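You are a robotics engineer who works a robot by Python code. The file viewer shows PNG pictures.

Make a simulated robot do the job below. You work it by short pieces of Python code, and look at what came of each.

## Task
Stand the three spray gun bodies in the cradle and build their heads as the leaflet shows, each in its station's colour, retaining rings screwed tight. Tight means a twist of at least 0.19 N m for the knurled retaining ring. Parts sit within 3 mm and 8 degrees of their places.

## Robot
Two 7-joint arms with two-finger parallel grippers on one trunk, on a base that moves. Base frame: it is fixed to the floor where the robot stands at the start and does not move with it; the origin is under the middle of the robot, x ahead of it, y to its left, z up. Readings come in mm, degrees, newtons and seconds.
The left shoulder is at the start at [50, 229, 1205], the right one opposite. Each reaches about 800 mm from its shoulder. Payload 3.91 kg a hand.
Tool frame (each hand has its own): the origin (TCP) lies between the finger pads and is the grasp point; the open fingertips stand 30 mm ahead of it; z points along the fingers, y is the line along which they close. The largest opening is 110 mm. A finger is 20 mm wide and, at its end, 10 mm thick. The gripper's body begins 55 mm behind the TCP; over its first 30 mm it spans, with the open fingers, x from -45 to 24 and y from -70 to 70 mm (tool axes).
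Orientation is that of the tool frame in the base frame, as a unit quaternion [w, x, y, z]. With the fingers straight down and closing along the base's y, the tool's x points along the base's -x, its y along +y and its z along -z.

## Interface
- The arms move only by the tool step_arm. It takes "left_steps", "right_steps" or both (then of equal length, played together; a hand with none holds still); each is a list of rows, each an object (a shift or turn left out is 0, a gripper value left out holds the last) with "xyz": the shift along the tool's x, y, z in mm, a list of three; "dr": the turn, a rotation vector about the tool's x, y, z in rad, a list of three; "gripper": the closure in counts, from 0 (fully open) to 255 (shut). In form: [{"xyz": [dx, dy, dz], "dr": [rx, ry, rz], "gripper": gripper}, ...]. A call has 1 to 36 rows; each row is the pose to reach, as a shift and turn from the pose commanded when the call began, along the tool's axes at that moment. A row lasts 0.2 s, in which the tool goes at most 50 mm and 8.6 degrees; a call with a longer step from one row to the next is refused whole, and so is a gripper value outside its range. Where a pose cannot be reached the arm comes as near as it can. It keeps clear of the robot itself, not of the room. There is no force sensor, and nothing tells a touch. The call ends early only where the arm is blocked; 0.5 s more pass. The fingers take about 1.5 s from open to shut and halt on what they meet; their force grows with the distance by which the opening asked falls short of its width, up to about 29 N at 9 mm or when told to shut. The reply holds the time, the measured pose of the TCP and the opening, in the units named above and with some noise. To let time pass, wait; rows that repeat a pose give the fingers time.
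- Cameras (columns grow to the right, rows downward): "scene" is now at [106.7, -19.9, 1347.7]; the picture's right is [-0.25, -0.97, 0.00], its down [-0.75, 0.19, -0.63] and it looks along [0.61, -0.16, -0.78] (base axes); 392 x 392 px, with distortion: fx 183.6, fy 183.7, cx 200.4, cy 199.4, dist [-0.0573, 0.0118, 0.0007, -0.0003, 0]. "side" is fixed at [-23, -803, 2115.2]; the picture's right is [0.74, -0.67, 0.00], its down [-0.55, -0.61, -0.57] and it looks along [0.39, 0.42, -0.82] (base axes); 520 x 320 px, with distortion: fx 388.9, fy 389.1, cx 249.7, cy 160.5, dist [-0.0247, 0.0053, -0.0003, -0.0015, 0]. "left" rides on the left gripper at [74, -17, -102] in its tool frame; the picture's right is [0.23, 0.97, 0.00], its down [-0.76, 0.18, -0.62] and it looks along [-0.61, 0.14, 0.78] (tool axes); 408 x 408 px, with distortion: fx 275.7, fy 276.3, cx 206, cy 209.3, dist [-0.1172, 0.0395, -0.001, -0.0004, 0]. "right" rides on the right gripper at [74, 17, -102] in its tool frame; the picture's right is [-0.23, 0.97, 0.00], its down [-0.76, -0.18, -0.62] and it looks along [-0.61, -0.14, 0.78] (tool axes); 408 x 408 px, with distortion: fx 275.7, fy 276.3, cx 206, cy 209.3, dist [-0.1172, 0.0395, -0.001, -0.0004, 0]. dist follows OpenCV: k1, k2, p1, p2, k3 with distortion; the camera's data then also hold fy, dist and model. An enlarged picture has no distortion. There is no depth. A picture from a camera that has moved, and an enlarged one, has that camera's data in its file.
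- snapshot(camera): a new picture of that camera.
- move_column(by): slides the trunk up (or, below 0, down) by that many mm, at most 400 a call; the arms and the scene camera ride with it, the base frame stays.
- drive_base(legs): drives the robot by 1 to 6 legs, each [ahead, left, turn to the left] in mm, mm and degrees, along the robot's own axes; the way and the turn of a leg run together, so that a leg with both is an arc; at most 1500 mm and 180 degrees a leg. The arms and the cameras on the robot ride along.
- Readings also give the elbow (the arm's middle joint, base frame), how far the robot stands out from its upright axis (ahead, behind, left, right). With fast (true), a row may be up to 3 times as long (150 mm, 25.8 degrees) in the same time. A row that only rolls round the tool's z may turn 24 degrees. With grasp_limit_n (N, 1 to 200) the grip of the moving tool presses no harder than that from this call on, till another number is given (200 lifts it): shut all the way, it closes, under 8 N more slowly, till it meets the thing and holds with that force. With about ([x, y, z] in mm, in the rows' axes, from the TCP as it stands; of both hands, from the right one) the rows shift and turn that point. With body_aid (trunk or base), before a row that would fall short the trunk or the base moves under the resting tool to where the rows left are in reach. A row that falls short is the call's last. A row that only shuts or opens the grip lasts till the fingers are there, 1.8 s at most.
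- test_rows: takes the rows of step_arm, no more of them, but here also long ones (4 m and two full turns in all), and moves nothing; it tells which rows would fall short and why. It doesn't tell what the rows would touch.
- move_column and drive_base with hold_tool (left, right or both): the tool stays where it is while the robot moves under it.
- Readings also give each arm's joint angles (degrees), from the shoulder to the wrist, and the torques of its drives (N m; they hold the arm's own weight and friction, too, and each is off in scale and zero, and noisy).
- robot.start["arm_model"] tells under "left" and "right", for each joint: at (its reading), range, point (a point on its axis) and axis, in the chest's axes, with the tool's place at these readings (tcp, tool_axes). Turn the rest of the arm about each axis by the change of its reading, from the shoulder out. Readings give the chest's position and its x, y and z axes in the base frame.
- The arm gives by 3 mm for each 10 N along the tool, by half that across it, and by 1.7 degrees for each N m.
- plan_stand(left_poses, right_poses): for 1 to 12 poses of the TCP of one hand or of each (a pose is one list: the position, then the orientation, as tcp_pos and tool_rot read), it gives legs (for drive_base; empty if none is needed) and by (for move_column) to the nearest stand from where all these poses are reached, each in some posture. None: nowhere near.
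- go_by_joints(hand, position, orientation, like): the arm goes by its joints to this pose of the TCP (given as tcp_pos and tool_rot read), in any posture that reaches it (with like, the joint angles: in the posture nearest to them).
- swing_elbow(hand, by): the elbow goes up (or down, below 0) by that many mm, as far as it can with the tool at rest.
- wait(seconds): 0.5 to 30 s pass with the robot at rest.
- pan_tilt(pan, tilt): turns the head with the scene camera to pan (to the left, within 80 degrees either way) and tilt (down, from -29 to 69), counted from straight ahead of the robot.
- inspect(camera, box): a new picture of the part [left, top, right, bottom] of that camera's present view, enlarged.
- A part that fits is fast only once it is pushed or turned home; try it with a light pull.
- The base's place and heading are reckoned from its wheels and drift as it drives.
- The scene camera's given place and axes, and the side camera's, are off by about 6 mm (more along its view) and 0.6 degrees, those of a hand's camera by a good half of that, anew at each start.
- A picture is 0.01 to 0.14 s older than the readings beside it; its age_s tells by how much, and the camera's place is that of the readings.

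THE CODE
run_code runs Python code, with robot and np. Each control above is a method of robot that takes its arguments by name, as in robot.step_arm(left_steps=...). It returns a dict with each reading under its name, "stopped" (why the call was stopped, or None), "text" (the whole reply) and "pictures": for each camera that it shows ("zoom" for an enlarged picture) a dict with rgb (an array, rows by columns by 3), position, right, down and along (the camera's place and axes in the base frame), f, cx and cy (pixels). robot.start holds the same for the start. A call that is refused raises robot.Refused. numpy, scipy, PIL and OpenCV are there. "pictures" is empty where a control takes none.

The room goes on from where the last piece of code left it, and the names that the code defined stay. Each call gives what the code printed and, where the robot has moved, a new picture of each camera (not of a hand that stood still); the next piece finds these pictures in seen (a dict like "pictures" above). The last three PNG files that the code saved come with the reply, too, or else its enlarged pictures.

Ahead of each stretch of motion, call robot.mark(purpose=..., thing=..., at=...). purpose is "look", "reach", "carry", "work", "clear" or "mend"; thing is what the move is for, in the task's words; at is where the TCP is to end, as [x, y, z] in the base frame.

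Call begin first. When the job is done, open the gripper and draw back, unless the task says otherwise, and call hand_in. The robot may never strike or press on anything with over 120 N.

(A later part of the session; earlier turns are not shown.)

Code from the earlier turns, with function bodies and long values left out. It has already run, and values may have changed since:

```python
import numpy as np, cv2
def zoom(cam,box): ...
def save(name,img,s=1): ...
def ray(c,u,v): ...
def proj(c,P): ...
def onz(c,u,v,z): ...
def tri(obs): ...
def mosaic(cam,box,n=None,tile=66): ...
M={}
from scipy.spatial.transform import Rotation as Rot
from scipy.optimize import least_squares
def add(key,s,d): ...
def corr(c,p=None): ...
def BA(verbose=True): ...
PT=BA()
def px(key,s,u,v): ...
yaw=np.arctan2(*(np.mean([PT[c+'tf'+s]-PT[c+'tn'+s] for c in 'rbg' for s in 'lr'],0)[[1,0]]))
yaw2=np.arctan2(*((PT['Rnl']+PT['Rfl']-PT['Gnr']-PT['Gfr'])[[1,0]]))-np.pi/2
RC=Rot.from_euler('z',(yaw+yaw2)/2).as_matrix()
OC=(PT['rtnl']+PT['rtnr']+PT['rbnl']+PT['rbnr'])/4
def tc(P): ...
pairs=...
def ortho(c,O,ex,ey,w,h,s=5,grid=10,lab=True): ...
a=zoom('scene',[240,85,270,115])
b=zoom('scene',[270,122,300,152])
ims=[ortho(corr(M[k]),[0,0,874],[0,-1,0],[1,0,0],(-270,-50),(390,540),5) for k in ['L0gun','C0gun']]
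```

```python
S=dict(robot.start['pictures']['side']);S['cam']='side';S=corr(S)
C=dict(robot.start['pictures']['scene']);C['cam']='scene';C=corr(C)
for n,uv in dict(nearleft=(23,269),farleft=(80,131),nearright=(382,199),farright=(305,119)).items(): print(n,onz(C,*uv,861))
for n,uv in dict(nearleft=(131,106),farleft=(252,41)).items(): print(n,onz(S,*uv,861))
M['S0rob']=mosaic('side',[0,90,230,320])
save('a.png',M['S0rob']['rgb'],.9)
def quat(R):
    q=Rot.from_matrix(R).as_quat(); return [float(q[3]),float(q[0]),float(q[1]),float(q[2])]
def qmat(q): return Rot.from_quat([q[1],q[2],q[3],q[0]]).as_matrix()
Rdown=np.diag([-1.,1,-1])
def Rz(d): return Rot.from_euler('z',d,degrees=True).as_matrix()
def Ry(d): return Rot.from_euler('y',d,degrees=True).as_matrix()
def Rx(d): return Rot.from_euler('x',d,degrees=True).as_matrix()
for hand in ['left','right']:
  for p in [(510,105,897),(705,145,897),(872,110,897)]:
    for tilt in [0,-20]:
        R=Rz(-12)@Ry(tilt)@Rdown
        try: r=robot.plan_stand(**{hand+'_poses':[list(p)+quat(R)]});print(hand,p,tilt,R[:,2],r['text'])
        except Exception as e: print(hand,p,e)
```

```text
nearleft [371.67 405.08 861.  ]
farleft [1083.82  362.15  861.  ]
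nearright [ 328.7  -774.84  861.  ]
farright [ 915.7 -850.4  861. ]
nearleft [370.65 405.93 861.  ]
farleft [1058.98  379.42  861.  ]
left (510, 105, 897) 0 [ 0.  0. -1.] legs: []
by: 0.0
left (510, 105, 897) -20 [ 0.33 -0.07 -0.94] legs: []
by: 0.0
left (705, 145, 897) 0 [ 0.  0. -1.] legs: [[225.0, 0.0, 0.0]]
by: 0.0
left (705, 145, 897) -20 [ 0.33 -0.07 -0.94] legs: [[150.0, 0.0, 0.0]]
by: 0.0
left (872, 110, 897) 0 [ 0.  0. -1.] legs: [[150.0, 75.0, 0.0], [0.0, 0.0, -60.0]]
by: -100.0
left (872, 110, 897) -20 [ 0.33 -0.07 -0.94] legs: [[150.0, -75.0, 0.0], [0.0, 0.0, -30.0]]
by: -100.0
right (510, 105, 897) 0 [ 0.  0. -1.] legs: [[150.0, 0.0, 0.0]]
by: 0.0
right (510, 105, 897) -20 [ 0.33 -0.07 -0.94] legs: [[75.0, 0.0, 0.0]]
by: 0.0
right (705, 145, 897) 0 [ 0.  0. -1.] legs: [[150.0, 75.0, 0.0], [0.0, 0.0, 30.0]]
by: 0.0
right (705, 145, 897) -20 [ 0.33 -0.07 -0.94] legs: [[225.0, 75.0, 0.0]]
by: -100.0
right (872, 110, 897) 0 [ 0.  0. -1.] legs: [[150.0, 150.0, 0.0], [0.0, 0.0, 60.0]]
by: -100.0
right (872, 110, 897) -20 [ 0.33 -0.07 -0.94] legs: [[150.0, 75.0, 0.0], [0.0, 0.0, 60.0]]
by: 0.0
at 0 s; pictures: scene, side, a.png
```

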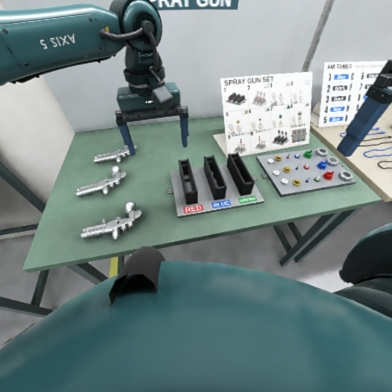

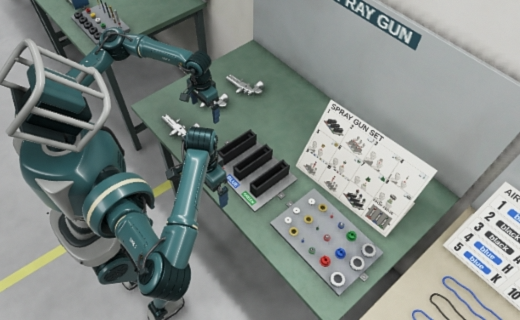

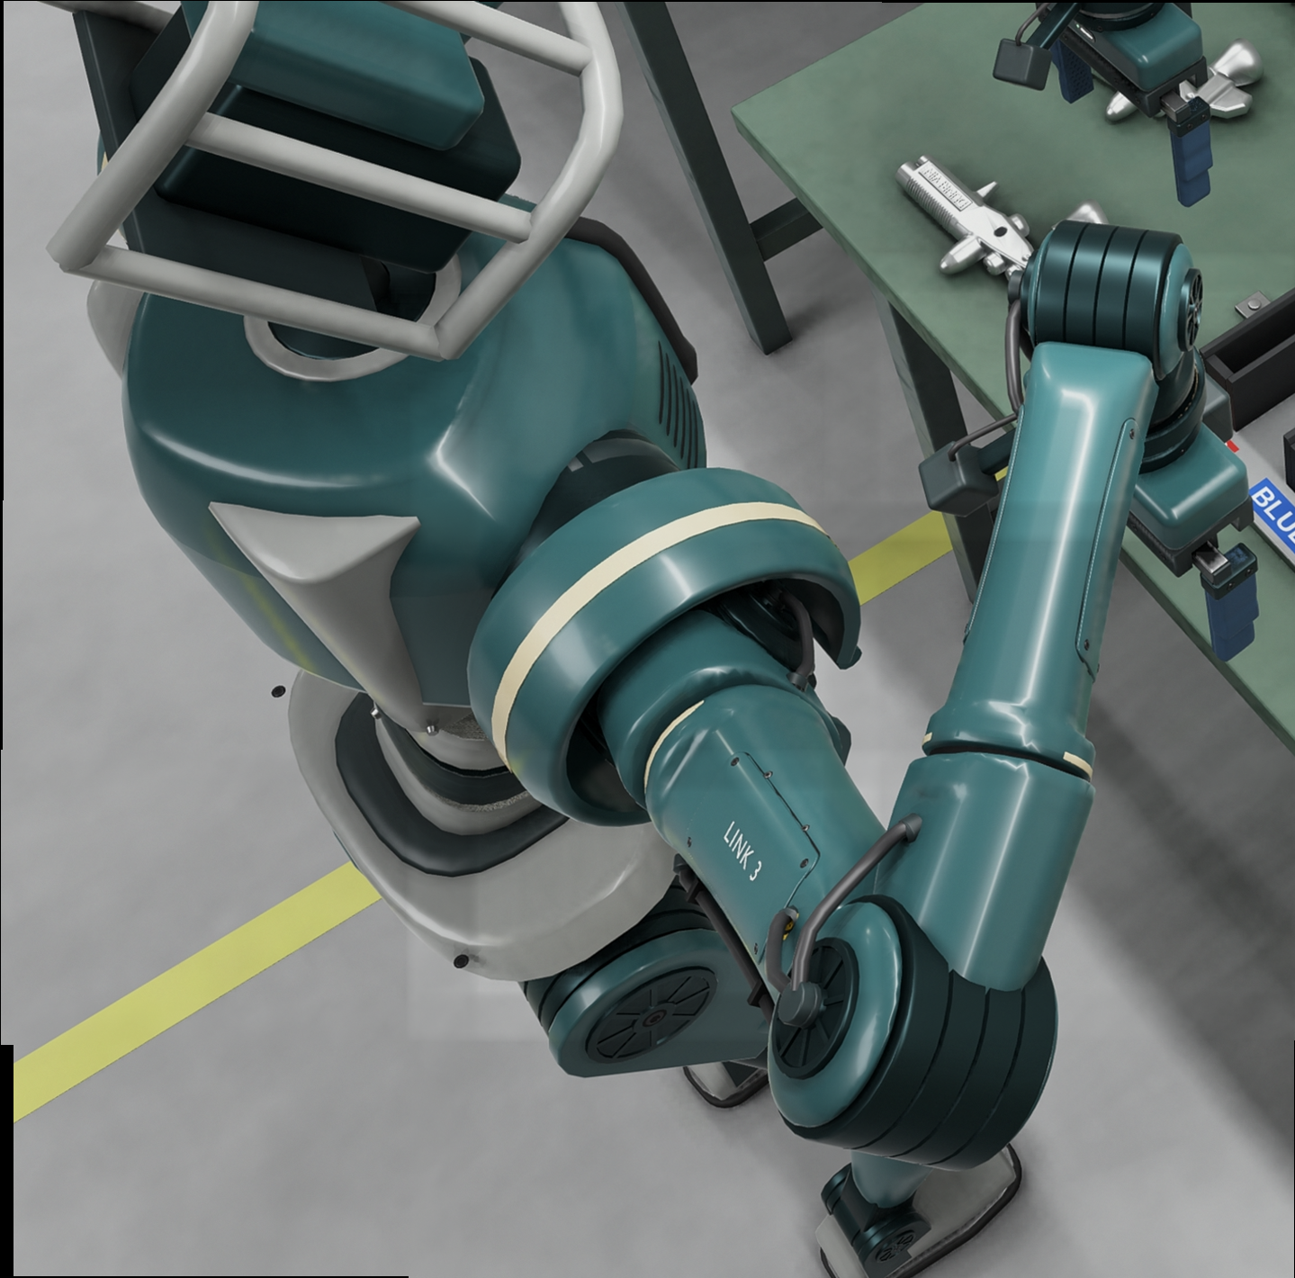

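```python
M['C0tr']=mosaic('scene',[252,142,362,202])
M['S0tr']=mosaic('side',[268,185,388,298])
M['R0tr']=mosaic('right',[35,165,210,272])
save('a.png',M['C0tr']['rgb'],2);save('b.png',M['S0tr']['rgb'],1.6);save('c.png',M['R0tr']['rgb'],1.25)
```

```text
at 0 s; pictures: a.png, b.png, c.png
```

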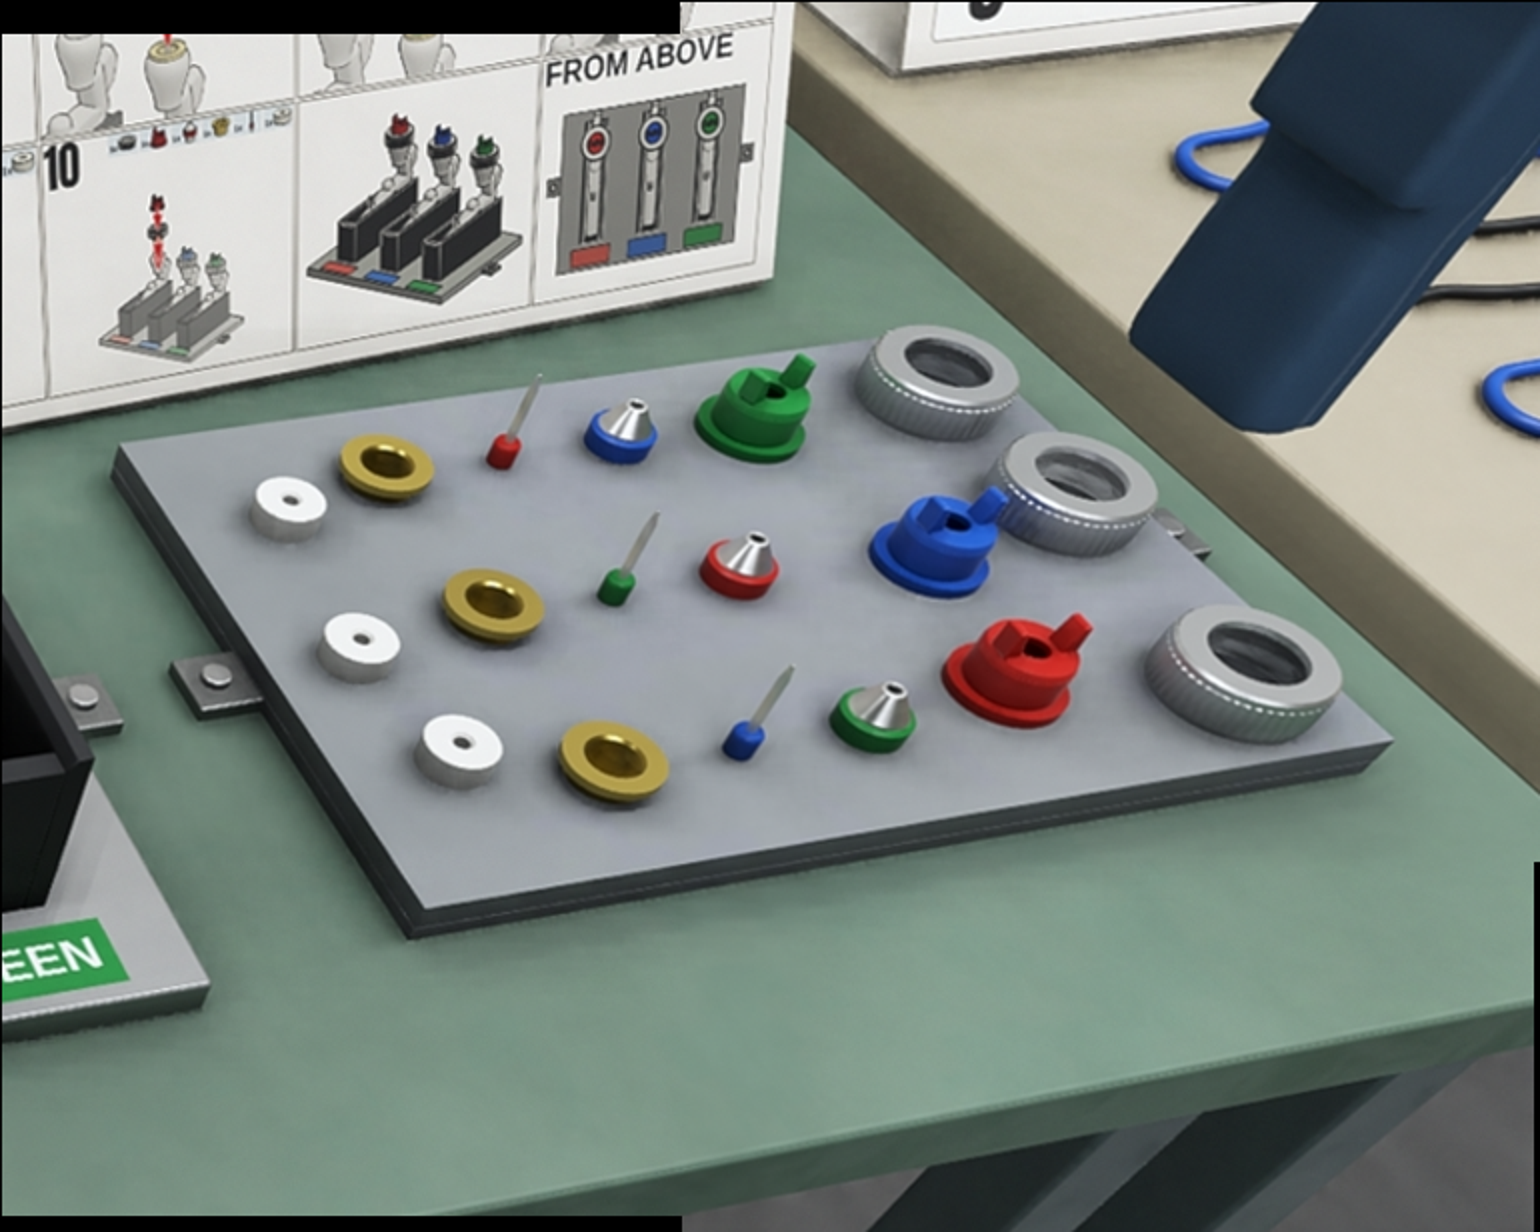

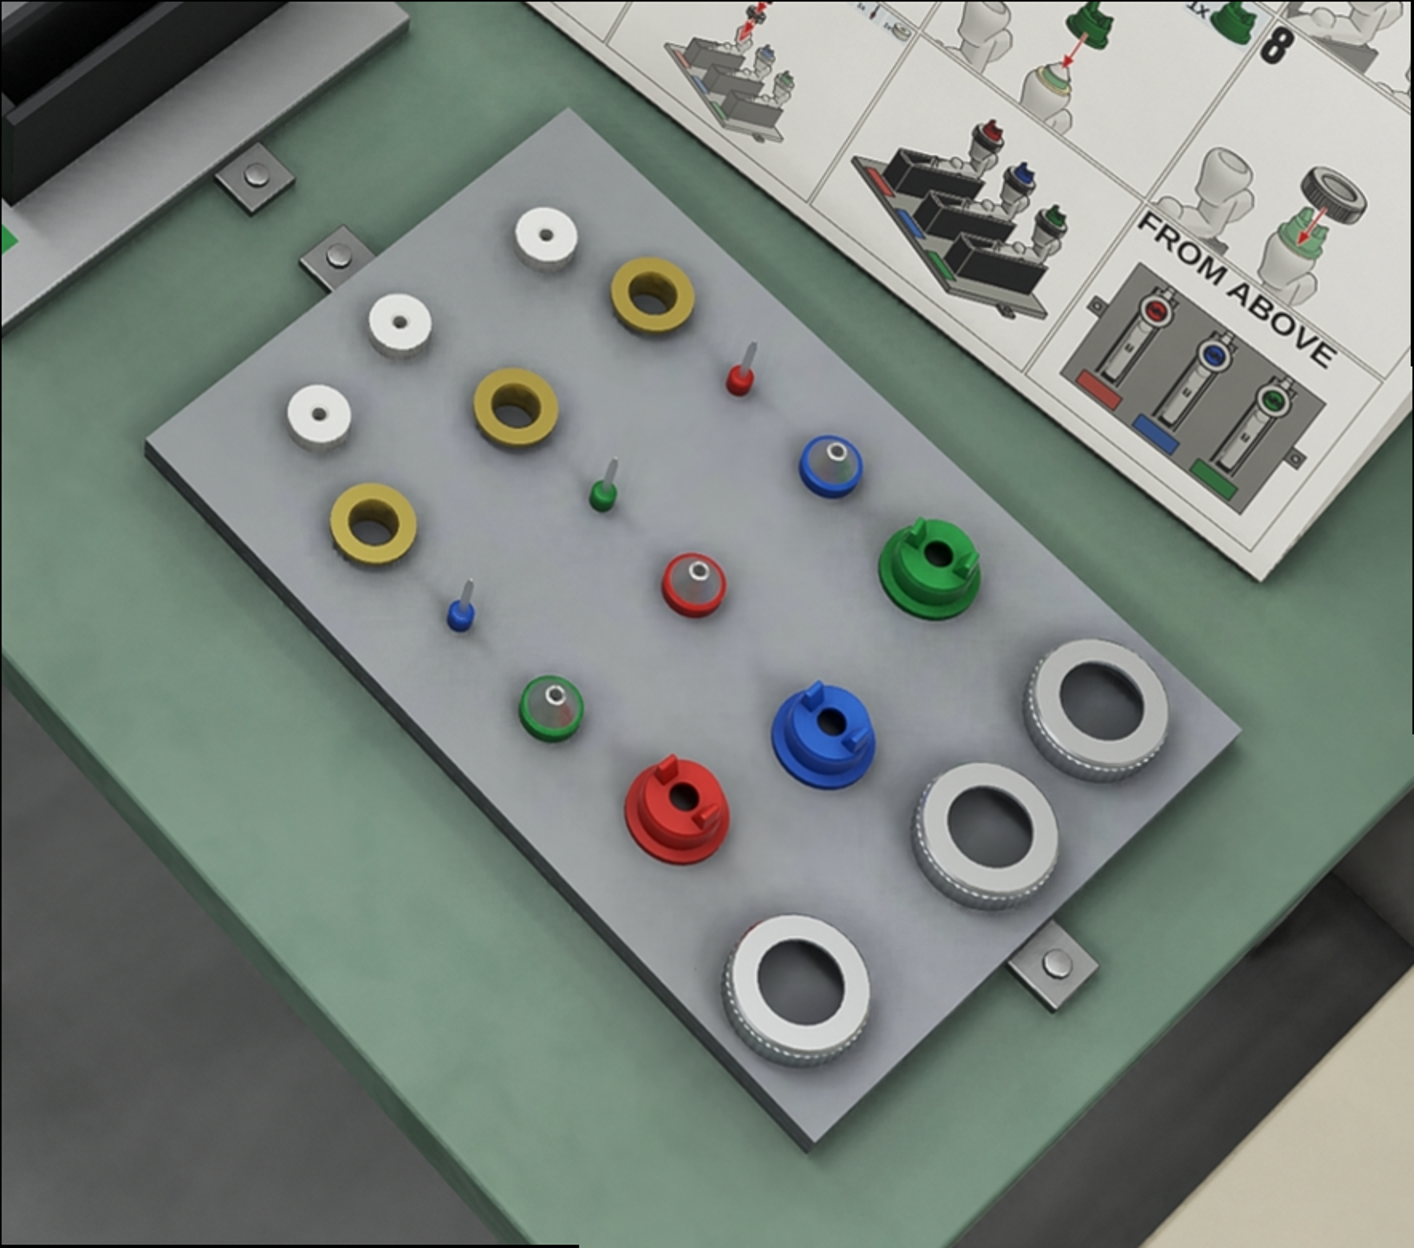

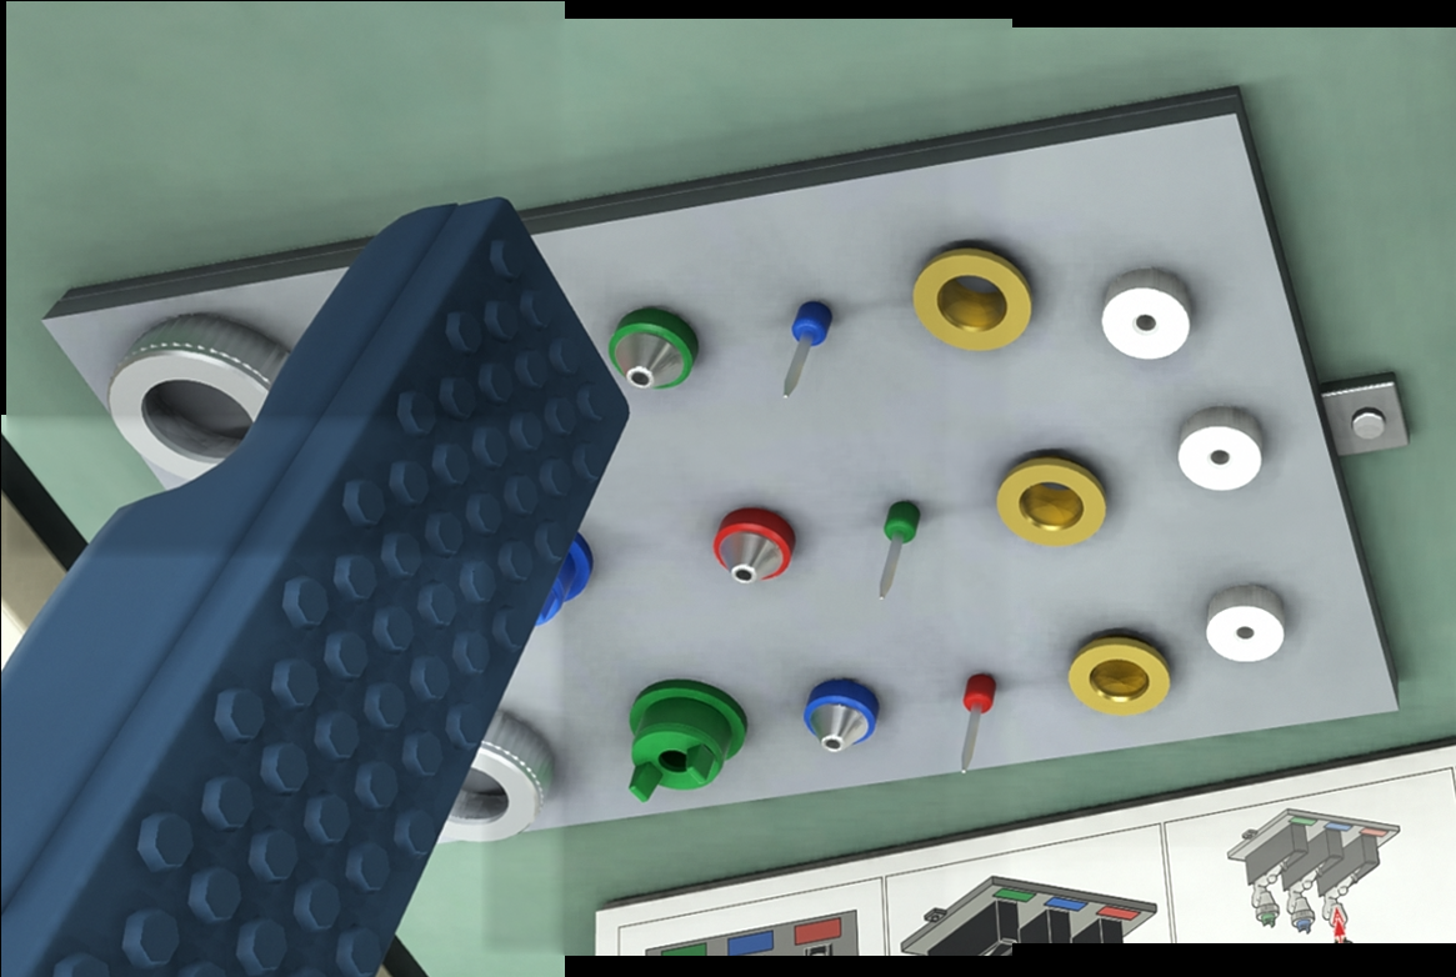

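```python
add('C0tr',2,dict(Tfl=(121,444),Tnl=(426,909),Tnr=(1393,741),seal3=(291,500),seal2=(361,639),seal1=(463,743),brass3=(388,461),brass2=(494,600),brass1=(615,755),ndR=(541,375),ndG=(658,513),ndB=(794,666),nozB=(637,404),nozR=(759,539),nozG=(894,689),capG=(775,391),capB=(958,523),capR=(1037,650),ring3=(948,362),ring2=(1083,474),ring1=(1260,653),sct=(216,675),scr=(83,695),leafBR=(773,277)))
add('S0tr',1.6,dict(Tfl=(569,107),Tnl=(146,440),Tnr=(814,1142),Tfr=(1241,730),seal3=(546,235),seal2=(400,322),seal1=(319,414),brass3=(653,293),brass2=(516,405),brass1=(373,522),ndR=(754,342),ndG=(616,457),ndB=(470,578),nozB=(837,451),nozR=(699,570),nozG=(556,694),capG=(938,554),capB=(831,722),capR=(684,796),ring3=(1102,702),ring2=(990,826),ring1=(801,982),sct=(339,256),scr=(256,174),leafBR=(1260,580)))
add('R0tr',1.25,dict(Tnl=(1236,114),Tfl=(1397,709),Tnr=(43,320),seal1=(1145,322),seal2=(1220,457),seal3=(1245,632),brass1=(972,301),brass2=(1051,502),brass3=(1119,677),ndB=(785,397),ndG=(881,598),ndR=(963,772),nozG=(640,376),nozR=(743,574),nozB=(833,743),capG=(674,760),sct=(1368,424),leafBR=(597,911)))
add('L0gun',1.3,dict(g1hole=(706,550),g1dimple=(504,489),g1lab1=(966,536),g1lab2=(1280,612)))
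add('C0gun',2,dict(g1hole=(761,1089),g1dimple=(900,1061),g1lab1=(603,1161),g1lab2=(364,1214),g3hole=(780,233),g3dimple=(879,216),g2dimple=(738,565)))
add('S0gun',1.5,dict(g1hole=(356,635),g3hole=(946,253),g3dimple=(993,287)))
add('L0gun2',1.3,dict(g2dimple=(580,299)))
PT=BA()
for n in PT:
    if n[0] in 'Tsncgl' or n[:2] in('br','ri'): print(n,PT[n])
C=dict(robot.start['pictures']['scene']);C['cam']='scene';C=corr(C)
S=dict(robot.start['pictures']['side']);S['cam']='side';S=corr(S)
for n,a,b in [('TL',(220.5,78),(331,99.5)),('TR',(312,72),(436.5,170.5)),('BL',(227,157),(296,165))]:
    print(n,tri([(C,*a),(S,*b)]))
```

```text
{'scene': array([ 2.94, -1.1 , -6.92, -0.05,  0.34, -0.25]), 'side': array([-3.45,  0.26, -1.02, -0.09,  0.04, -0.22]), 'left': array([-0.26,  0.6 , -0.32,  0.02,  0.14,  0.24]), 'right': array([ 0.67, -0.45,  4.63,  0.05,  0.23,  0.03])} rms 0.40461665492663385
Tfl [ 650.83 -413.79  872.18]
Tnl [ 432.31 -405.41  871.77]
Tnr [ 420.25 -733.82  872.01]
brass1 [ 466.57 -486.2   880.2 ]
brass2 [ 538.41 -488.96  879.68]
brass3 [ 610.12 -491.63  879.99]
capB [ 525.82 -646.32  891.09]
capG [ 601.7  -631.08  891.35]
capR [ 468.38 -630.04  890.73]
g1dimple [449.14 109.63 881.65]
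g1hole [450.25 143.93 880.18]
g1lab1 [439.89 181.93 878.4 ]
g1lab2 [438.83 236.45 877.62]
g2dimple [645.42 155.53 880.03]
g3dimple [813.8  113.07 881.64]
g3hole [812.86 146.77 880.94]
gbnl [ 463.24 -263.08  870.05]
gbnr [ 462.05 -300.17  869.87]
gtfl [ 626.98 -268.89  930.42]
gtfr [ 624.87 -306.09  930.69]
gtnl [ 463.99 -262.8   929.53]
gtnr [ 462.31 -299.99  929.85]
leafBR [ 694.01 -711.29  864.12]
ndB [ 464.95 -530.96  909.47]
ndG [ 536.98 -533.83  908.87]
ndR [ 608.03 -536.31  909.86]
nozB [ 606.61 -581.04  890.6 ]
nozG [ 463.44 -575.97  889.8 ]
nozR [ 534.82 -578.52  890.56]
ring1 [ 450.38 -697.97  889.37]
ring2 [ 538.35 -706.13  889.61]
ring3 [ 602.43 -703.87  889.26]
scl [554.84 -28.86 865.93]
scr [ 543.32 -351.22  865.7 ]
sct [ 541.9  -397.34  865.29]
seal1 [ 482.31 -443.6   881.4 ]
seal2 [ 531.43 -437.06  881.43]
seal3 [ 598.37 -448.42  881.68]
TL (array([ 825.49, -287.37, 1123.51]), [0.3949278749406052, 0.3949278749409564])
TR (array([ 843.65, -703.24, 1121.23]), [0.2048326145007463, 0.20483261450078227])
BL (array([ 681.37, -292.54,  865.16]), [1.583059890387564, 1.58305989038782])
at 0 s; pictures: none, as the robot has not moved
```

```python
AM=robot.start['arm_model']
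def fk(hand,q,pts=False):
    m=AM[hand];T=np.eye(4);P=[]
    for i in range(7):
        a=np.array(m['axis'][i]);a=a/np.linalg.norm(a);p=np.array(m['point'][i])
        P.append(T[:3,:3]@p+T[:3,3])
        R=Rot.from_rotvec(a*np.radians(q[i]-m['at'][i])).as_matrix()
        E=np.eye(4);E[:3,:3]=R;E[:3,3]=p-R@p;T=T@E
    p=T[:3,:3]@np.array(m['tcp'])+T[:3,3];R=T[:3,:3]@np.array(m['tool_axes']).T
    return (p,R,np.array(P)) if pts else (p,R)
def ik(hand,p,R,chest,q0,w=0.02):
    lo,hi=np.array(AM[hand]['range']).T
    pc=np.array(p)-chest
    def res(q):
        a,B=fk(hand,q)
        return np.r_[a-pc,Rot.from_matrix(B@R.T).as_rotvec()*200,w*(q-q0)]
    s=least_squares(res,np.clip(q0,lo+1,hi-1),bounds=(lo,hi))
    return s.x,np.linalg.norm(s.fun[:6]),np.min(np.minimum(s.x-lo,hi-s.x))
chest=np.array([175,-120,1205.8])
qL=np.array(AM['left']['at']);qR=np.array(AM['right']['at'])
RL=Rz(-90)@Rdown
print(RL)
for n,p,R in [('g1',(442,210,893),RL),('ho',(620,100,965),Ry(-84)@RL),('g2',(638,255,893),RL),('g3',(800,213,893),RL)]:
    q,e,m=ik('left',p,R,chest,qL);qL=q;print(n,q.round(),round(e,1),round(m),(fk('left',q,True)[2][3]+chest).round())
for yawd in [0,180,90,-90]:
  qR=np.array(AM['right']['at']);print('yaw',yawd)
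  for n,p,R in [('ho',(630,0,1060),Rz(yawd)@Rdown),('red',(605,-98,1010),Rz(yawd+90)@Rdown),('green',(600,-287,1010),Rz(yawd+90)@Rdown),('seal1',(482,-443,905),Rz(yawd)@Rdown),('ring3',(602,-704,905),Rz(yawd)@Rdown),('ring1',(450,-698,905),Rz(yawd)@Rdown),('red',(605,-98,1080),Rz(yawd)@Rdown)]:
    q,e,m=ik('right',p,R,chest,qR);qR=q;print(n,q.round(),round(e,1),round(m),(fk('right',q,True)[2][3]+chest).round())
print(robot.plan_stand(left_poses=[[800,213,893]+quat(RL),[442,210,893]+quat(RL)],right_poses=[[602,-704,905]+quat(Rdown),[605,-98,1080]+quat(Rdown)])['text'])
```

```text
[[-0.  1.  0.]
 [ 1.  0.  0.]
 [ 0.  0. -1.]]
g1 [ 105.   63. -147.  142. -131.   70. -172.] 71.9 0 [ 375.  380. 1228.]
ho [ 103.   18. -147.  129. -164.  105. -123.] 75.9 0 [ 520.  192. 1258.]
g2 [ 107.   52. -147.  112. -132.   49. -172.] 117.5 0 [ 420.  347. 1247.]
g3 [ 102.   36. -147.   86. -129.   28. -172.] 137.6 0 [ 481.  281. 1243.]
yaw 0
ho [ -66.  147.   72.  114.  -76.   49. -102.] 173.3 0 [ 474. -502. 1310.]
red [ -66.  147.   65.  123.  -92.   52. -172.] 114.3 0 [ 475. -503. 1308.]
green [ -56.  147.   46.  126.  -96.   56. -172.] 70.5 0 [ 454. -506. 1345.]
seal1 [ -58.  106.   29.  130. -104.   62. -126.] 0.0 8 [ 313. -645. 1240.]
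ring3 [  96.   77. -119.   78.  -90.   66. -172.] 33.9 0 [ 314. -647. 1205.]
ring1 [  28.  105.  -63.  104.  -90.   55. -172.] 24.6 0 [ 204. -653. 1265.]
red [  88.    9.  -75.   90.  -92.  104. -100.] 0.0 11 [ 534. -381. 1198.]
yaw 180
ho [ -55.  147.   45.  123. -164.   -5. -172.] 247.9 0 [ 452. -506. 1349.]
red [ -35.  147.   41.  124. -164.  -38. -172.] 405.0 0 [ 391. -507. 1416.]
green [ -54.  147.   36.   87. -164.  -92. -172.] 412.3 0 [ 451. -508. 1348.]
seal1 [ -50.  147.   -4.  138. -164.   22. -172.] 197.6 0 [ 436. -519. 1358.]
ring3 [ -66.  147.  -24.   62. -164.  -52. -172.] 204.5 0 [ 466. -525. 1293.]
ring1 [ -66.  147.  -32.   81. -164.  -37. -172.] 236.4 0 [ 464. -527. 1294.]
red [ -40.  147.   33.  127. -164.  -11. -172.] 202.6 0 [ 410. -509. 1397.]
yaw 90
ho [ -66.  147.   72.  120.  -89.   47. -172.] 179.2 0 [ 474. -502. 1310.]
red [ -51.  147.   34.  126. -164.   -3. -172.] 208.7 0 [ 442. -508. 1361.]
green [ -37.  147.   11.  124. -164.  -14. -172.] 181.0 0 [ 397. -515. 1404.]
seal1 [ -45.  147.   -8.  134. -127.   17. -172.] 22.4 0 [ 421. -520. 1376.]
ring3 [ -66.  147.  -28.   67. -161.  -45. -144.] 0.0 0 [ 465. -526. 1294.]
ring1 [ -44.  139.  -42.   98. -164.  -26. -160.] 0.0 0 [ 394. -561. 1357.]
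red [ -66.  147.   76.  121.  -85.   63. -172.] 106.6 0 [ 474. -502. 1311.]
yaw -90
ho [-66. 147.  72. 114. -76.  49. -12.] 173.3 0 [ 474. -502. 1310.]
red [ -66.  147.   65.  116.  -78.   53. -103.] 104.8 0 [ 475. -503. 1308.]
green [ -64.  141.   57.  111.  -76.   68. -117.] 0.0 2 [ 457. -529. 1306.]
seal1 [ -66.  103.   39.  130. -105.   65.  -37.] 0.0 0 [ 305. -649. 1224.]
ring3 [ -66.  113.   28.   67.  -63.   59. -102.] 0.1 0 [ 350. -631. 1242.]
ring1 [-66.  73.  53.  98. -99.  77. -96.] 0.0 0 [ 161. -650. 1164.]
red [-66. 147.  75. 113. -73.  64. -14.] 92.8 0 [ 474. -502. 1311.]
legs: None
by: None
at 0 s; pictures: scene, side
```

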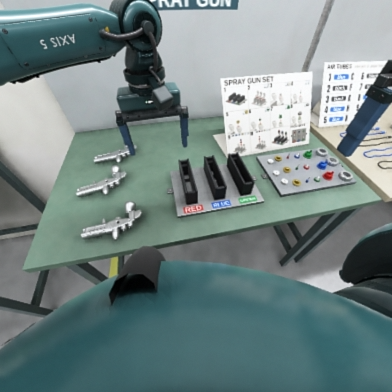

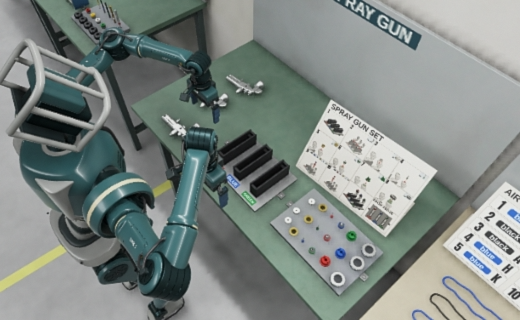

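```python
def iks(hand,p,R,chest,sw,q0=None):
    """sw: elbow swivel, 0 = straight down, 90 = level and outward, 180 = up; joint 7 is free"""
    sg=1 if hand=='left' else -1
    pc=np.array(p,float)-chest;Sh=np.array([50,229*sg,0.]);Wr=pc-190*R[:,2]
    n=(Wr-Sh)/np.linalg.norm(Wr-Sh);d=np.array([0,0,-1.]);d=d-n*(d@n);d/=np.linalg.norm(d);o=np.cross(n,d)*sg
    e=d*np.cos(np.radians(sw))+o*np.sin(np.radians(sw))
    if q0 is None: q0=np.array([70,40,-70,70,-70,70,-100.])
    def res(q):
        a,B,P=fk(hand,q,True);v=P[3]-Sh;v=v-n*(v@n);v/=np.linalg.norm(v)
        return np.r_[a-pc,Rot.from_matrix(B@R.T).as_rotvec()*200,(v-e)*50]
    lo=np.array([-120,-60,-200,2,-200,0,-400]);hi=np.array([220,170,200,170,200,150,400])
    s=least_squares(res,q0,bounds=(lo,hi));q=s.x;q[6]=(q[6]+180)%360-180
    return q,np.linalg.norm(s.fun[:6]),fk(hand,q,True)[2][3]+chest
def show(hand,n,p,R,chest,sws=(40,70,100)):
    print(hand,n,' | '.join('%s e%.0f z%.0f'%(q.round().astype(int),e,el[2]) for q,e,el in (iks(hand,p,R,chest,sw) for sw in sws)))
for n,p,R in [('g1',(442,210,893),RL),('g2',(638,255,893),RL),('g3',(800,213,893),RL),('ho',(620,100,965),Ry(-84)@RL),('ho',(700,100,965),Ry(-84)@RL),('ho-30',(650,0,965),Rz(-30)@Ry(-84)@RL)]:
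    show('left',n,p,R,chest)
for n,p in [('ho',(630,0,1060)),('red',(605,-98,1010)),('green',(600,-287,1010)),('red',(605,-98,1080)),('green',(600,-287,1080)),('seal1',(482,-443,905)),('ring3',(602,-704,905)),('ring1',(450,-698,905))]:
    show('right',n,p,Rdown,chest)
show('right','green yaw 30',(600,-287,1010),Rz(30)@Rdown,chest)
show('left','g2 yaw 30',(638,255,893),Rz(30)@RL,chest)
```

```text
left g1 [ -14   33   11  135 -139  119  108] e0 z952 | [ -19   61    2  135 -123   97  128] e0 z1056 | [  22   87  -51  135 -113   72  141] e0 z1182
left g2 [  27   37  -11   91 -139  110  100] e0 z992 | [  41   56  -43   91 -115   93  114] e0 z1075 | [  81   63 -100   91  -95   72  119] e0 z1177
left g3 [  65   19  -35   32 -141   91   90] e0 z1094 | [  71   25  -66   32 -112   84   95] e0 z1121 | [ 80  26 -99  32 -84  76  96] e0 z1154
left ho [-11  35 -24 128 137  42 158] e0 z949 | [  13   56  -56  128  134   62 -178] e0 z1026 | [  63   59 -113  128  140   80 -157] e0 z1119
left ho [  5  32 -27 115 146  40 154] e0 z941 | [  27   51  -59  115  142   55 -178] e0 z1023 | [  68   53 -109  115  147   70 -155] e0 z1124
left ho-30 [   1   33  -28  119 -175   19  115] e0 z941 | [  14   46  -44  120 -200   23  153] e7 z991 | [  67   54 -111  119  131   48 -151] e0 z1123
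right ho [  69  -19  -50   65 -133  119 -116] e0 z1117 | [  84  -11  -72   65 -104  105 -107] e0 z1178 | [  99   -9  -95   65  -79   89 -107] e0 z1254
right red [  57   -1  -51   91 -130  123 -113] e0 z1047 | [  75    9  -74   91 -105  104 -102] e0 z1133 | [  97   11  -99   91  -84   82 -100] e0 z1238
right green [  46   25  -34  111 -124  129 -127] e0 z1020 | [  68   41  -64  111 -102  106 -116] e0 z1121 | [ 100   44 -104  111  -85   81 -114] e0 z1244
right red [  65   -3  -46   90 -124  130 -110] e0 z1086 | [  82    8  -69   90  -98  110 -101] e0 z1171 | [ 103   11  -94   90  -77   88 -102] e0 z1273
right green [  56   23  -33  109 -114  136 -121] e0 z1060 | [  77   40  -62  109  -93  112 -114] e0 z1159 | [ 109   44 -101  109  -76   87 -116] e0 z1280
right seal1 [  -3   36    4  130 -136  120 -157] e0 z957 | [   0   63  -12  130 -118   98 -139] e0 z1062 | [  80   81 -104  130 -107   73 -129] e0 z1190
right ring3 [  27   49    6   67 -140  104  159] e0 z1035 | [  31   65  -23   67 -113   91  169] e0 z1098 | [ 71  75 -87  67 -89  74 172] e0 z1175
right ring1 [ 170  137 -139   98 -137  114  155] e0 z988 | [ 147  120 -141   98 -114   95  169] e0 z1077 | [ 101  105 -118   98  -95   73  175] e0 z1185
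right green yaw 30 [  46   25  -34  111 -124  129 -157] e0 z1020 | [  68   41  -64  111 -102  106 -146] e0 z1121 | [ 100   44 -104  111  -85   81 -144] e0 z1244
left g2 yaw 30 [  27   37  -11   91 -139  110  130] e0 z992 | [  41   56  -43   91 -115   93  144] e0 z1075 | [  81   63 -100   91  -95   72  149] e0 z1177
at 0 s; pictures: none, as the robot has not moved
```

```python
ims=[ortho(corr(M[k]),[0,0,879],[0,-1,0],[1,0,0],(-320,-50),(580,900),3,grid=20) for k in ['S0gun','C0gun']]
save('a.png',np.hstack(ims))
RL=Rz(90)@Rdown
print(robot.plan_stand(left_poses=[[800,213,893]+quat(RL),[442,210,893]+quat(RL)],right_poses=[[602,-704,905]+quat(Rz(-90)@Rdown),[605,-98,1080]+quat(Rz(-90)@Rdown)])['text'])
print(robot.plan_stand(left_poses=[[800,213,893]+quat(RL),[442,210,893]+quat(RL)],right_poses=[[600,0,1090]+quat(Rz(-180)@Rdown)])['text'])
print(robot.plan_stand(left_poses=[[800,213,893]+quat(RL)])['text'])
print(robot.plan_stand(right_poses=[[602,-704,905]+quat(Rz(-90)@Rdown),[605,-98,1080]+quat(Rz(-90)@Rdown)])['text'])
```

```text
legs: [[225.0, -150.0, 0.0]]
by: 0.0
legs: None
by: None
legs: [[150.0, 0.0, 0.0], [0.0, 0.0, -30.0]]
by: -100.0
legs: [[225.0, -150.0, 0.0]]
by: 0.0
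at 0 s; pictures: scene, side, a.png
```

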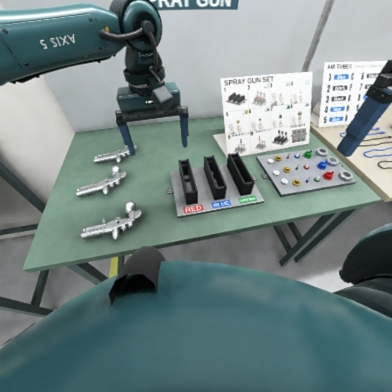

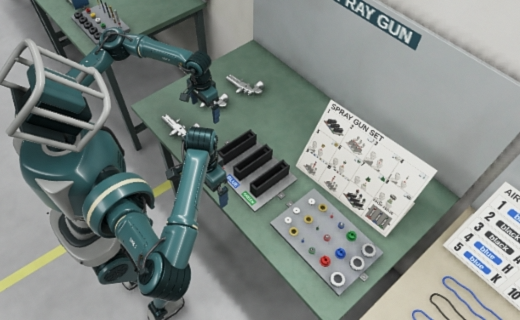

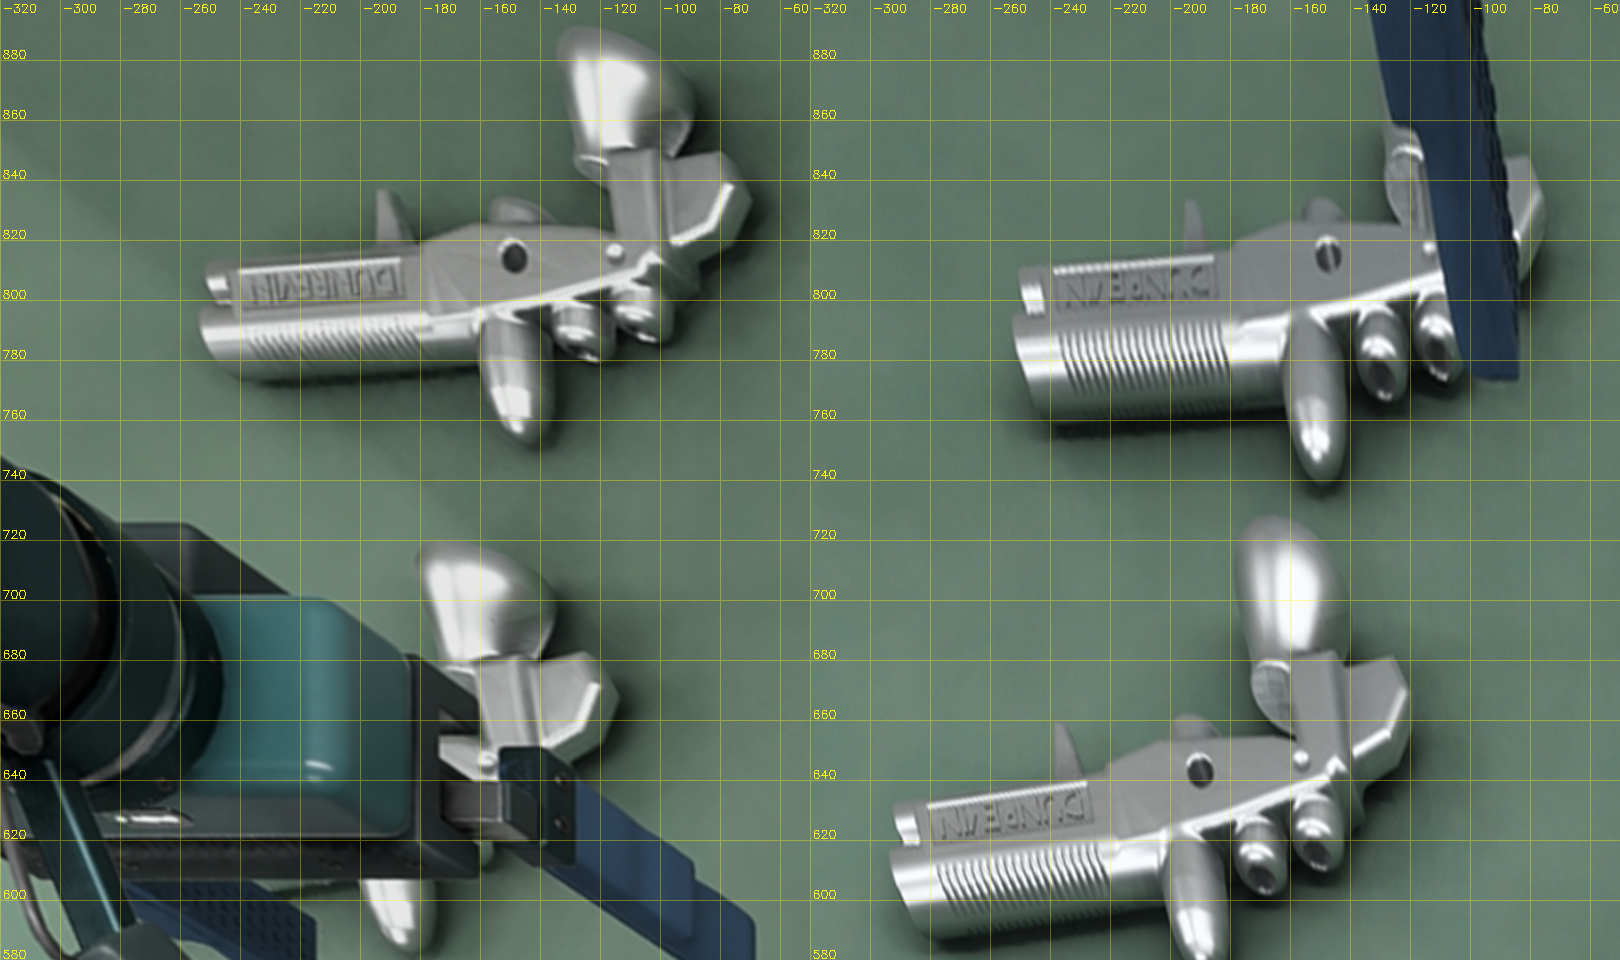

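```python
def ok(hand,p,R,b):
    r=robot.plan_stand(**{hand+'_poses':[[float(x) for x in np.array(p)-np.array([b[0],b[1],0])]+quat(R)]})
    return r['text'].replace('\n',' ').startswith('legs: [] by: 0.0')
for b in [(200,-130),(200,-80)]:
    print(b,'g3',ok('left',(800,213,893),RL,b),'g3 up',ok('left',(780,190,1000),RL,b),'g1',ok('left',(442,210,893),RL,b),'ring3',ok('right',(602,-704,905),Rz(-90)@Rdown,b),'ring1',ok('right',(450,-698,905),Rz(-90)@Rdown,b))
    for x in [520,580,640]:
        print(x,[(y,ok('right',(x,y,1100),Rz(-180)@Rdown,b),ok('left',(x-18,y+89,995),Ry(-84)@RL,b)) for y in [20,-20,-60,-100]])
```

```text
(200, -130) g3 False g3 up False g1 True ring3 False ring1 True
520 [(20, True, False), (-20, True, False), (-60, True, False), (-100, True, False)]
580 [(20, False, True), (-20, False, True), (-60, False, False), (-100, True, False)]
640 [(20, False, True), (-20, False, True), (-60, False, False), (-100, False, False)]
(200, -80) g3 False g3 up False g1 True ring3 False ring1 True
520 [(20, True, False), (-20, True, False), (-60, True, False), (-100, True, False)]
580 [(20, False, True), (-20, False, False), (-60, True, False), (-100, False, False)]
640 [(20, False, True), (-20, False, False), (-60, False, False), (-100, False, True)]
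at 0 s; pictures: scene, side
```

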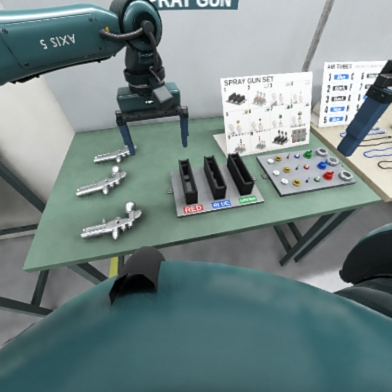

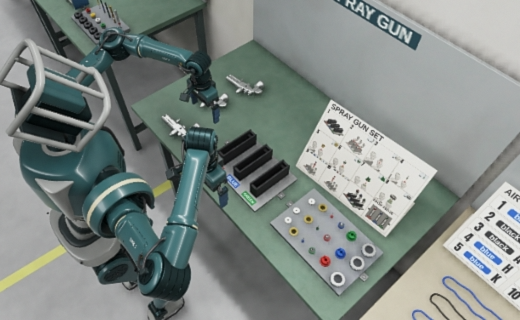

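```python
CMD={h:[np.array(robot.start[h+'_tcp_pos'],float),qmat(robot.start[h+'_tool_rot'])] for h in ['left','right']}
def rel(hand,p,R,g=None):
    p0,R0=CMD[hand]
    d={'xyz':[float(x) for x in R0.T@(np.array(p,float)-p0)],'dr':[float(x) for x in Rot.from_matrix(R0.T@R).as_rotvec()]}
    if g is not None: d['gripper']=int(round(g))
    return d
b=np.array([200,-130,0])
def tst(hand,L):
    r=robot.test_rows(**{hand+'_steps':[rel(hand,np.array(p)-b,R) for p,R in L]});print(hand,L[-1][0],r['text'])
tst('left',[((780,190,1000),RL),((800,213,893),RL)])
tst('left',[((600,190,1000),RL),((442,210,893),RL),((500,150,980),Ry(-40)@RL),((582,89,990),Ry(-84)@RL)])
tst('right',[((602,-704,1000),Rz(-90)@Rdown),((602,-704,905),Rz(-90)@Rdown)])
tst('right',[((560,-400,1100),Rz(-90)@Rdown),((600,-287,1010),Rz(-90)@Rdown)])
print(robot.plan_stand(left_poses=[[600,343,893]+quat(RL)])['text'])
print(robot.plan_stand(right_poses=[[402,-574,905]+quat(Rz(-90)@Rdown)])['text'])
```

```text
left (800, 213, 893) every row is in reach
left (582, 89, 990) left hand would fall short: row 3, 4 (row 3: joint 4 at its end (1 is at the shoulder); short by 94.0 mm and 35.0 degrees; another posture of the arm reaches the last pose; with body_aid the robot looks for a place from which the rows are in reach)
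right (602, -704, 905) every row is in reach
right (600, -287, 1010) every row is in reach
legs: [[75.0, 0.0, 0.0]]
by: -100.0
legs: [[75.0, 0.0, 0.0]]
by: 0.0
at 0 s; pictures: scene, side
```

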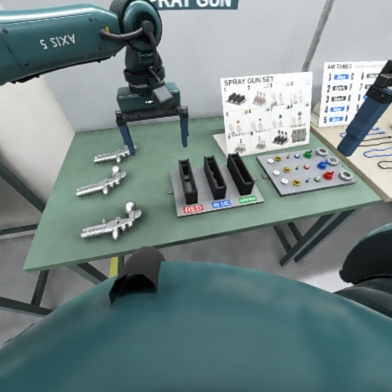

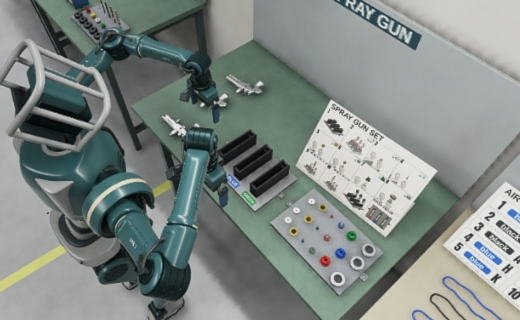

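```python
b=np.array([190,-115,0])
def both(LL,LR):
    r=robot.test_rows(left_steps=[rel('left',np.array(p)-b,R) for p,R in LL],right_steps=[rel('right',np.array(p)-b,R) for p,R in LR]);print(r['text'])
Rgun=np.array([[0,-1,0],[0,0,1],[-1,0,0.]]).T   # columns a,v,w at hand-over
Rho=Rx(-12.5)@Ry(-84)@RL
print(Rho)
park=((470,-420,1200),Rz(-30)@Rdown)
LL=[((520,120,1050),Rz(60)@Rdown),((442,210,960),RL),((442,210,893),RL),((450,205,925),RL),((540,150,960),Ry(-40)@RL),((620,84,990),Rho),((620,84,990),Rho),((620,84,990),Rho),((600,160,1000),Rho),((638,230,980),Ry(-20)@RL),((638,255,893),RL)]
LR=[park,park,park,park,((560,-250,1170),Rz(-90)@Rdown),((620,-80,1150),Rz(-160)@Rdown),((640,-5,1140),Rz(-180)@Rdown),((640,-5,1095),Rz(-180)@Rdown),((640,-5,1095),Rz(-180)@Rdown),((605,-287,1090),Rz(-90)@Rdown),((605,-287,1005),Rz(-90)@Rdown)]
both(LL,LR)
tst('left',[((780,190,990),RL),((800,213,893),RL),((795,210,930),RL),((720,150,970),Ry(-40)@RL),((620,84,990),Rho)])
tst('right',[((602,-704,1000),Rz(-90)@Rdown),((602,-704,905),Rz(-90)@Rdown),((450,-698,905),Rz(-90)@Rdown),((480,-443,905),Rz(-90)@Rdown),((610,-98,1100),Rz(-90)@Rdown)])
```

```text
[[-0.   -0.1   0.99]
 [-0.98 -0.22 -0.02]
 [ 0.22 -0.97 -0.1 ]]
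left hand would fall short: row 5, 6, 7, 8, 9, 10 (row 5: joint 4 at its end (1 is at the shoulder); short by 76.0 mm and 30.0 degrees; another posture of the arm reaches the last pose; with body_aid the robot looks for a place from which the rows are in reach)
right hand would fall short: row 6, 7, 8, 9, 10 (row 6: joint 1, 2 at its end (1 is at the shoulder); short by 140.0 mm and 54.0 degrees; another posture of the arm reaches the last pose; with body_aid the robot looks for a place from which the rows are in reach)
left (620, 84, 990) left hand would fall short: row 5 (row 5: joint 5 at its end (1 is at the shoulder); short by 83.0 mm and 33.0 degrees; another posture of the arm reaches the last pose; with body_aid the robot looks for a place from which the rows are in reach)
right (610, -98, 1100) right hand would fall short: row 5 (row 5: the arm would meet the other arm; short by 129.0 mm and 0.0 degrees; the last pose is in reach with the trunk moved by -300.0 mm; with body_aid the robot looks for a place from which the rows are in reach)
at 0 s; pictures: scene, side
```

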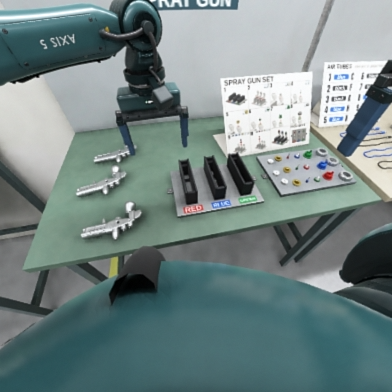

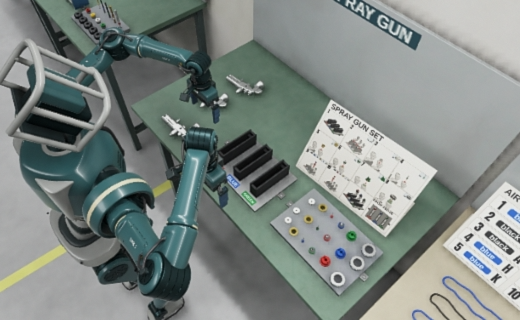

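```python
def slerp(R0,R1,t): return R0@Rot.from_rotvec(Rot.from_matrix(R0.T@R1).as_rotvec()*t).as_matrix()
def wpath(A,B,n):
    """n poses from A to B with the wrist on a straight line"""
    w0=np.array(A[0])-190*A[1][:,2];w1=np.array(B[0])-190*B[1][:,2];L=[]
    for t in np.arange(1,n+1)/n:
        R=slerp(A[1],B[1],t);L.append((w0+(w1-w0)*t+190*R[:,2],R))
    return L
def tq(hand,L):
    t=robot.test_rows(**{hand+'_steps':[rel(hand,np.array(p)-b,R) for p,R in L]})['text']
    return 'ok' if t.startswith('every') else t[t.find('(')+1:t.find('(')+75]
starts={'g1':[((520,120,1050),Rz(60)@Rdown),((442,210,960),RL),((442,210,893),RL),((445,210,930),RL)],'g3':[((780,190,990),RL),((800,213,893),RL),((795,210,930),RL)]}
for yw in [0,-20,-40,-60]:
  for H in [(640,-5,1078),(700,-5,1078),(640,-5,1140),(700,-5,1140),(640,-60,1140)]:
    Rg=Rz(yw)@Rgun
    pl=np.array(H)+Rg@np.array([-89,-88.5,20])
    B=(pl,Rz(yw)@Rho)
    print(yw,H,[tq('left',starts[k]+wpath(starts[k][-1],B,5)) for k in starts])
```

```text
0 (640, -5, 1078) ['row 7: joint 5 at its end (1 is at the shoulder); short by 29.0 mm and 11.', 'row 7: joint 5 at its end (1 is at the shoulder); short by 51.0 mm and 17.']
0 (700, -5, 1078) ['row 7: joint 5 at its end (1 is at the shoulder); short by 24.0 mm and 7.0', 'row 7: joint 5 at its end (1 is at the shoulder); short by 37.0 mm and 15.']
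0 (640, -5, 1140) ['row 7: joint 4, 5 at its end (1 is at the shoulder); short by 15.0 mm and ', 'row 7: joint 5 at its end (1 is at the shoulder); short by 42.0 mm and 12.']
0 (700, -5, 1140) ['row 7: joint 5 at its end (1 is at the shoulder); short by 5.0 mm and 1.0 ', 'row 7: joint 5 at its end (1 is at the shoulder); short by 31.0 mm and 10.']
0 (640, -60, 1140) ['row 6: joint 4 at its end (1 is at the shoulder); short by 31.0 mm and 9.0', 'row 7: joint 5 at its end (1 is at the shoulder); short by 45.0 mm and 12.']
-20 (640, -5, 1078) ['ok', 'ok']
-20 (700, -5, 1078) ['ok', 'ok']
-20 (640, -5, 1140) ['ok', 'ok']
-20 (700, -5, 1140) ['ok', 'ok']
-20 (640, -60, 1140) ['ok', 'ok']
-40 (640, -5, 1078) ['ok', 'ok']
-40 (700, -5, 1078) ['ok', 'ok']
-40 (640, -5, 1140) ['ok', 'ok']
-40 (700, -5, 1140) ['ok', 'ok']
-40 (640, -60, 1140) ['ok', 'ok']
-60 (640, -5, 1078) ['ok', 'ok']
-60 (700, -5, 1078) ['ok', 'ok']
-60 (640, -5, 1140) ['ok', 'ok']
-60 (700, -5, 1140) ['ok', 'ok']
-60 (640, -60, 1140) ['ok', 'ok']
at 0 s; pictures: scene, side
```

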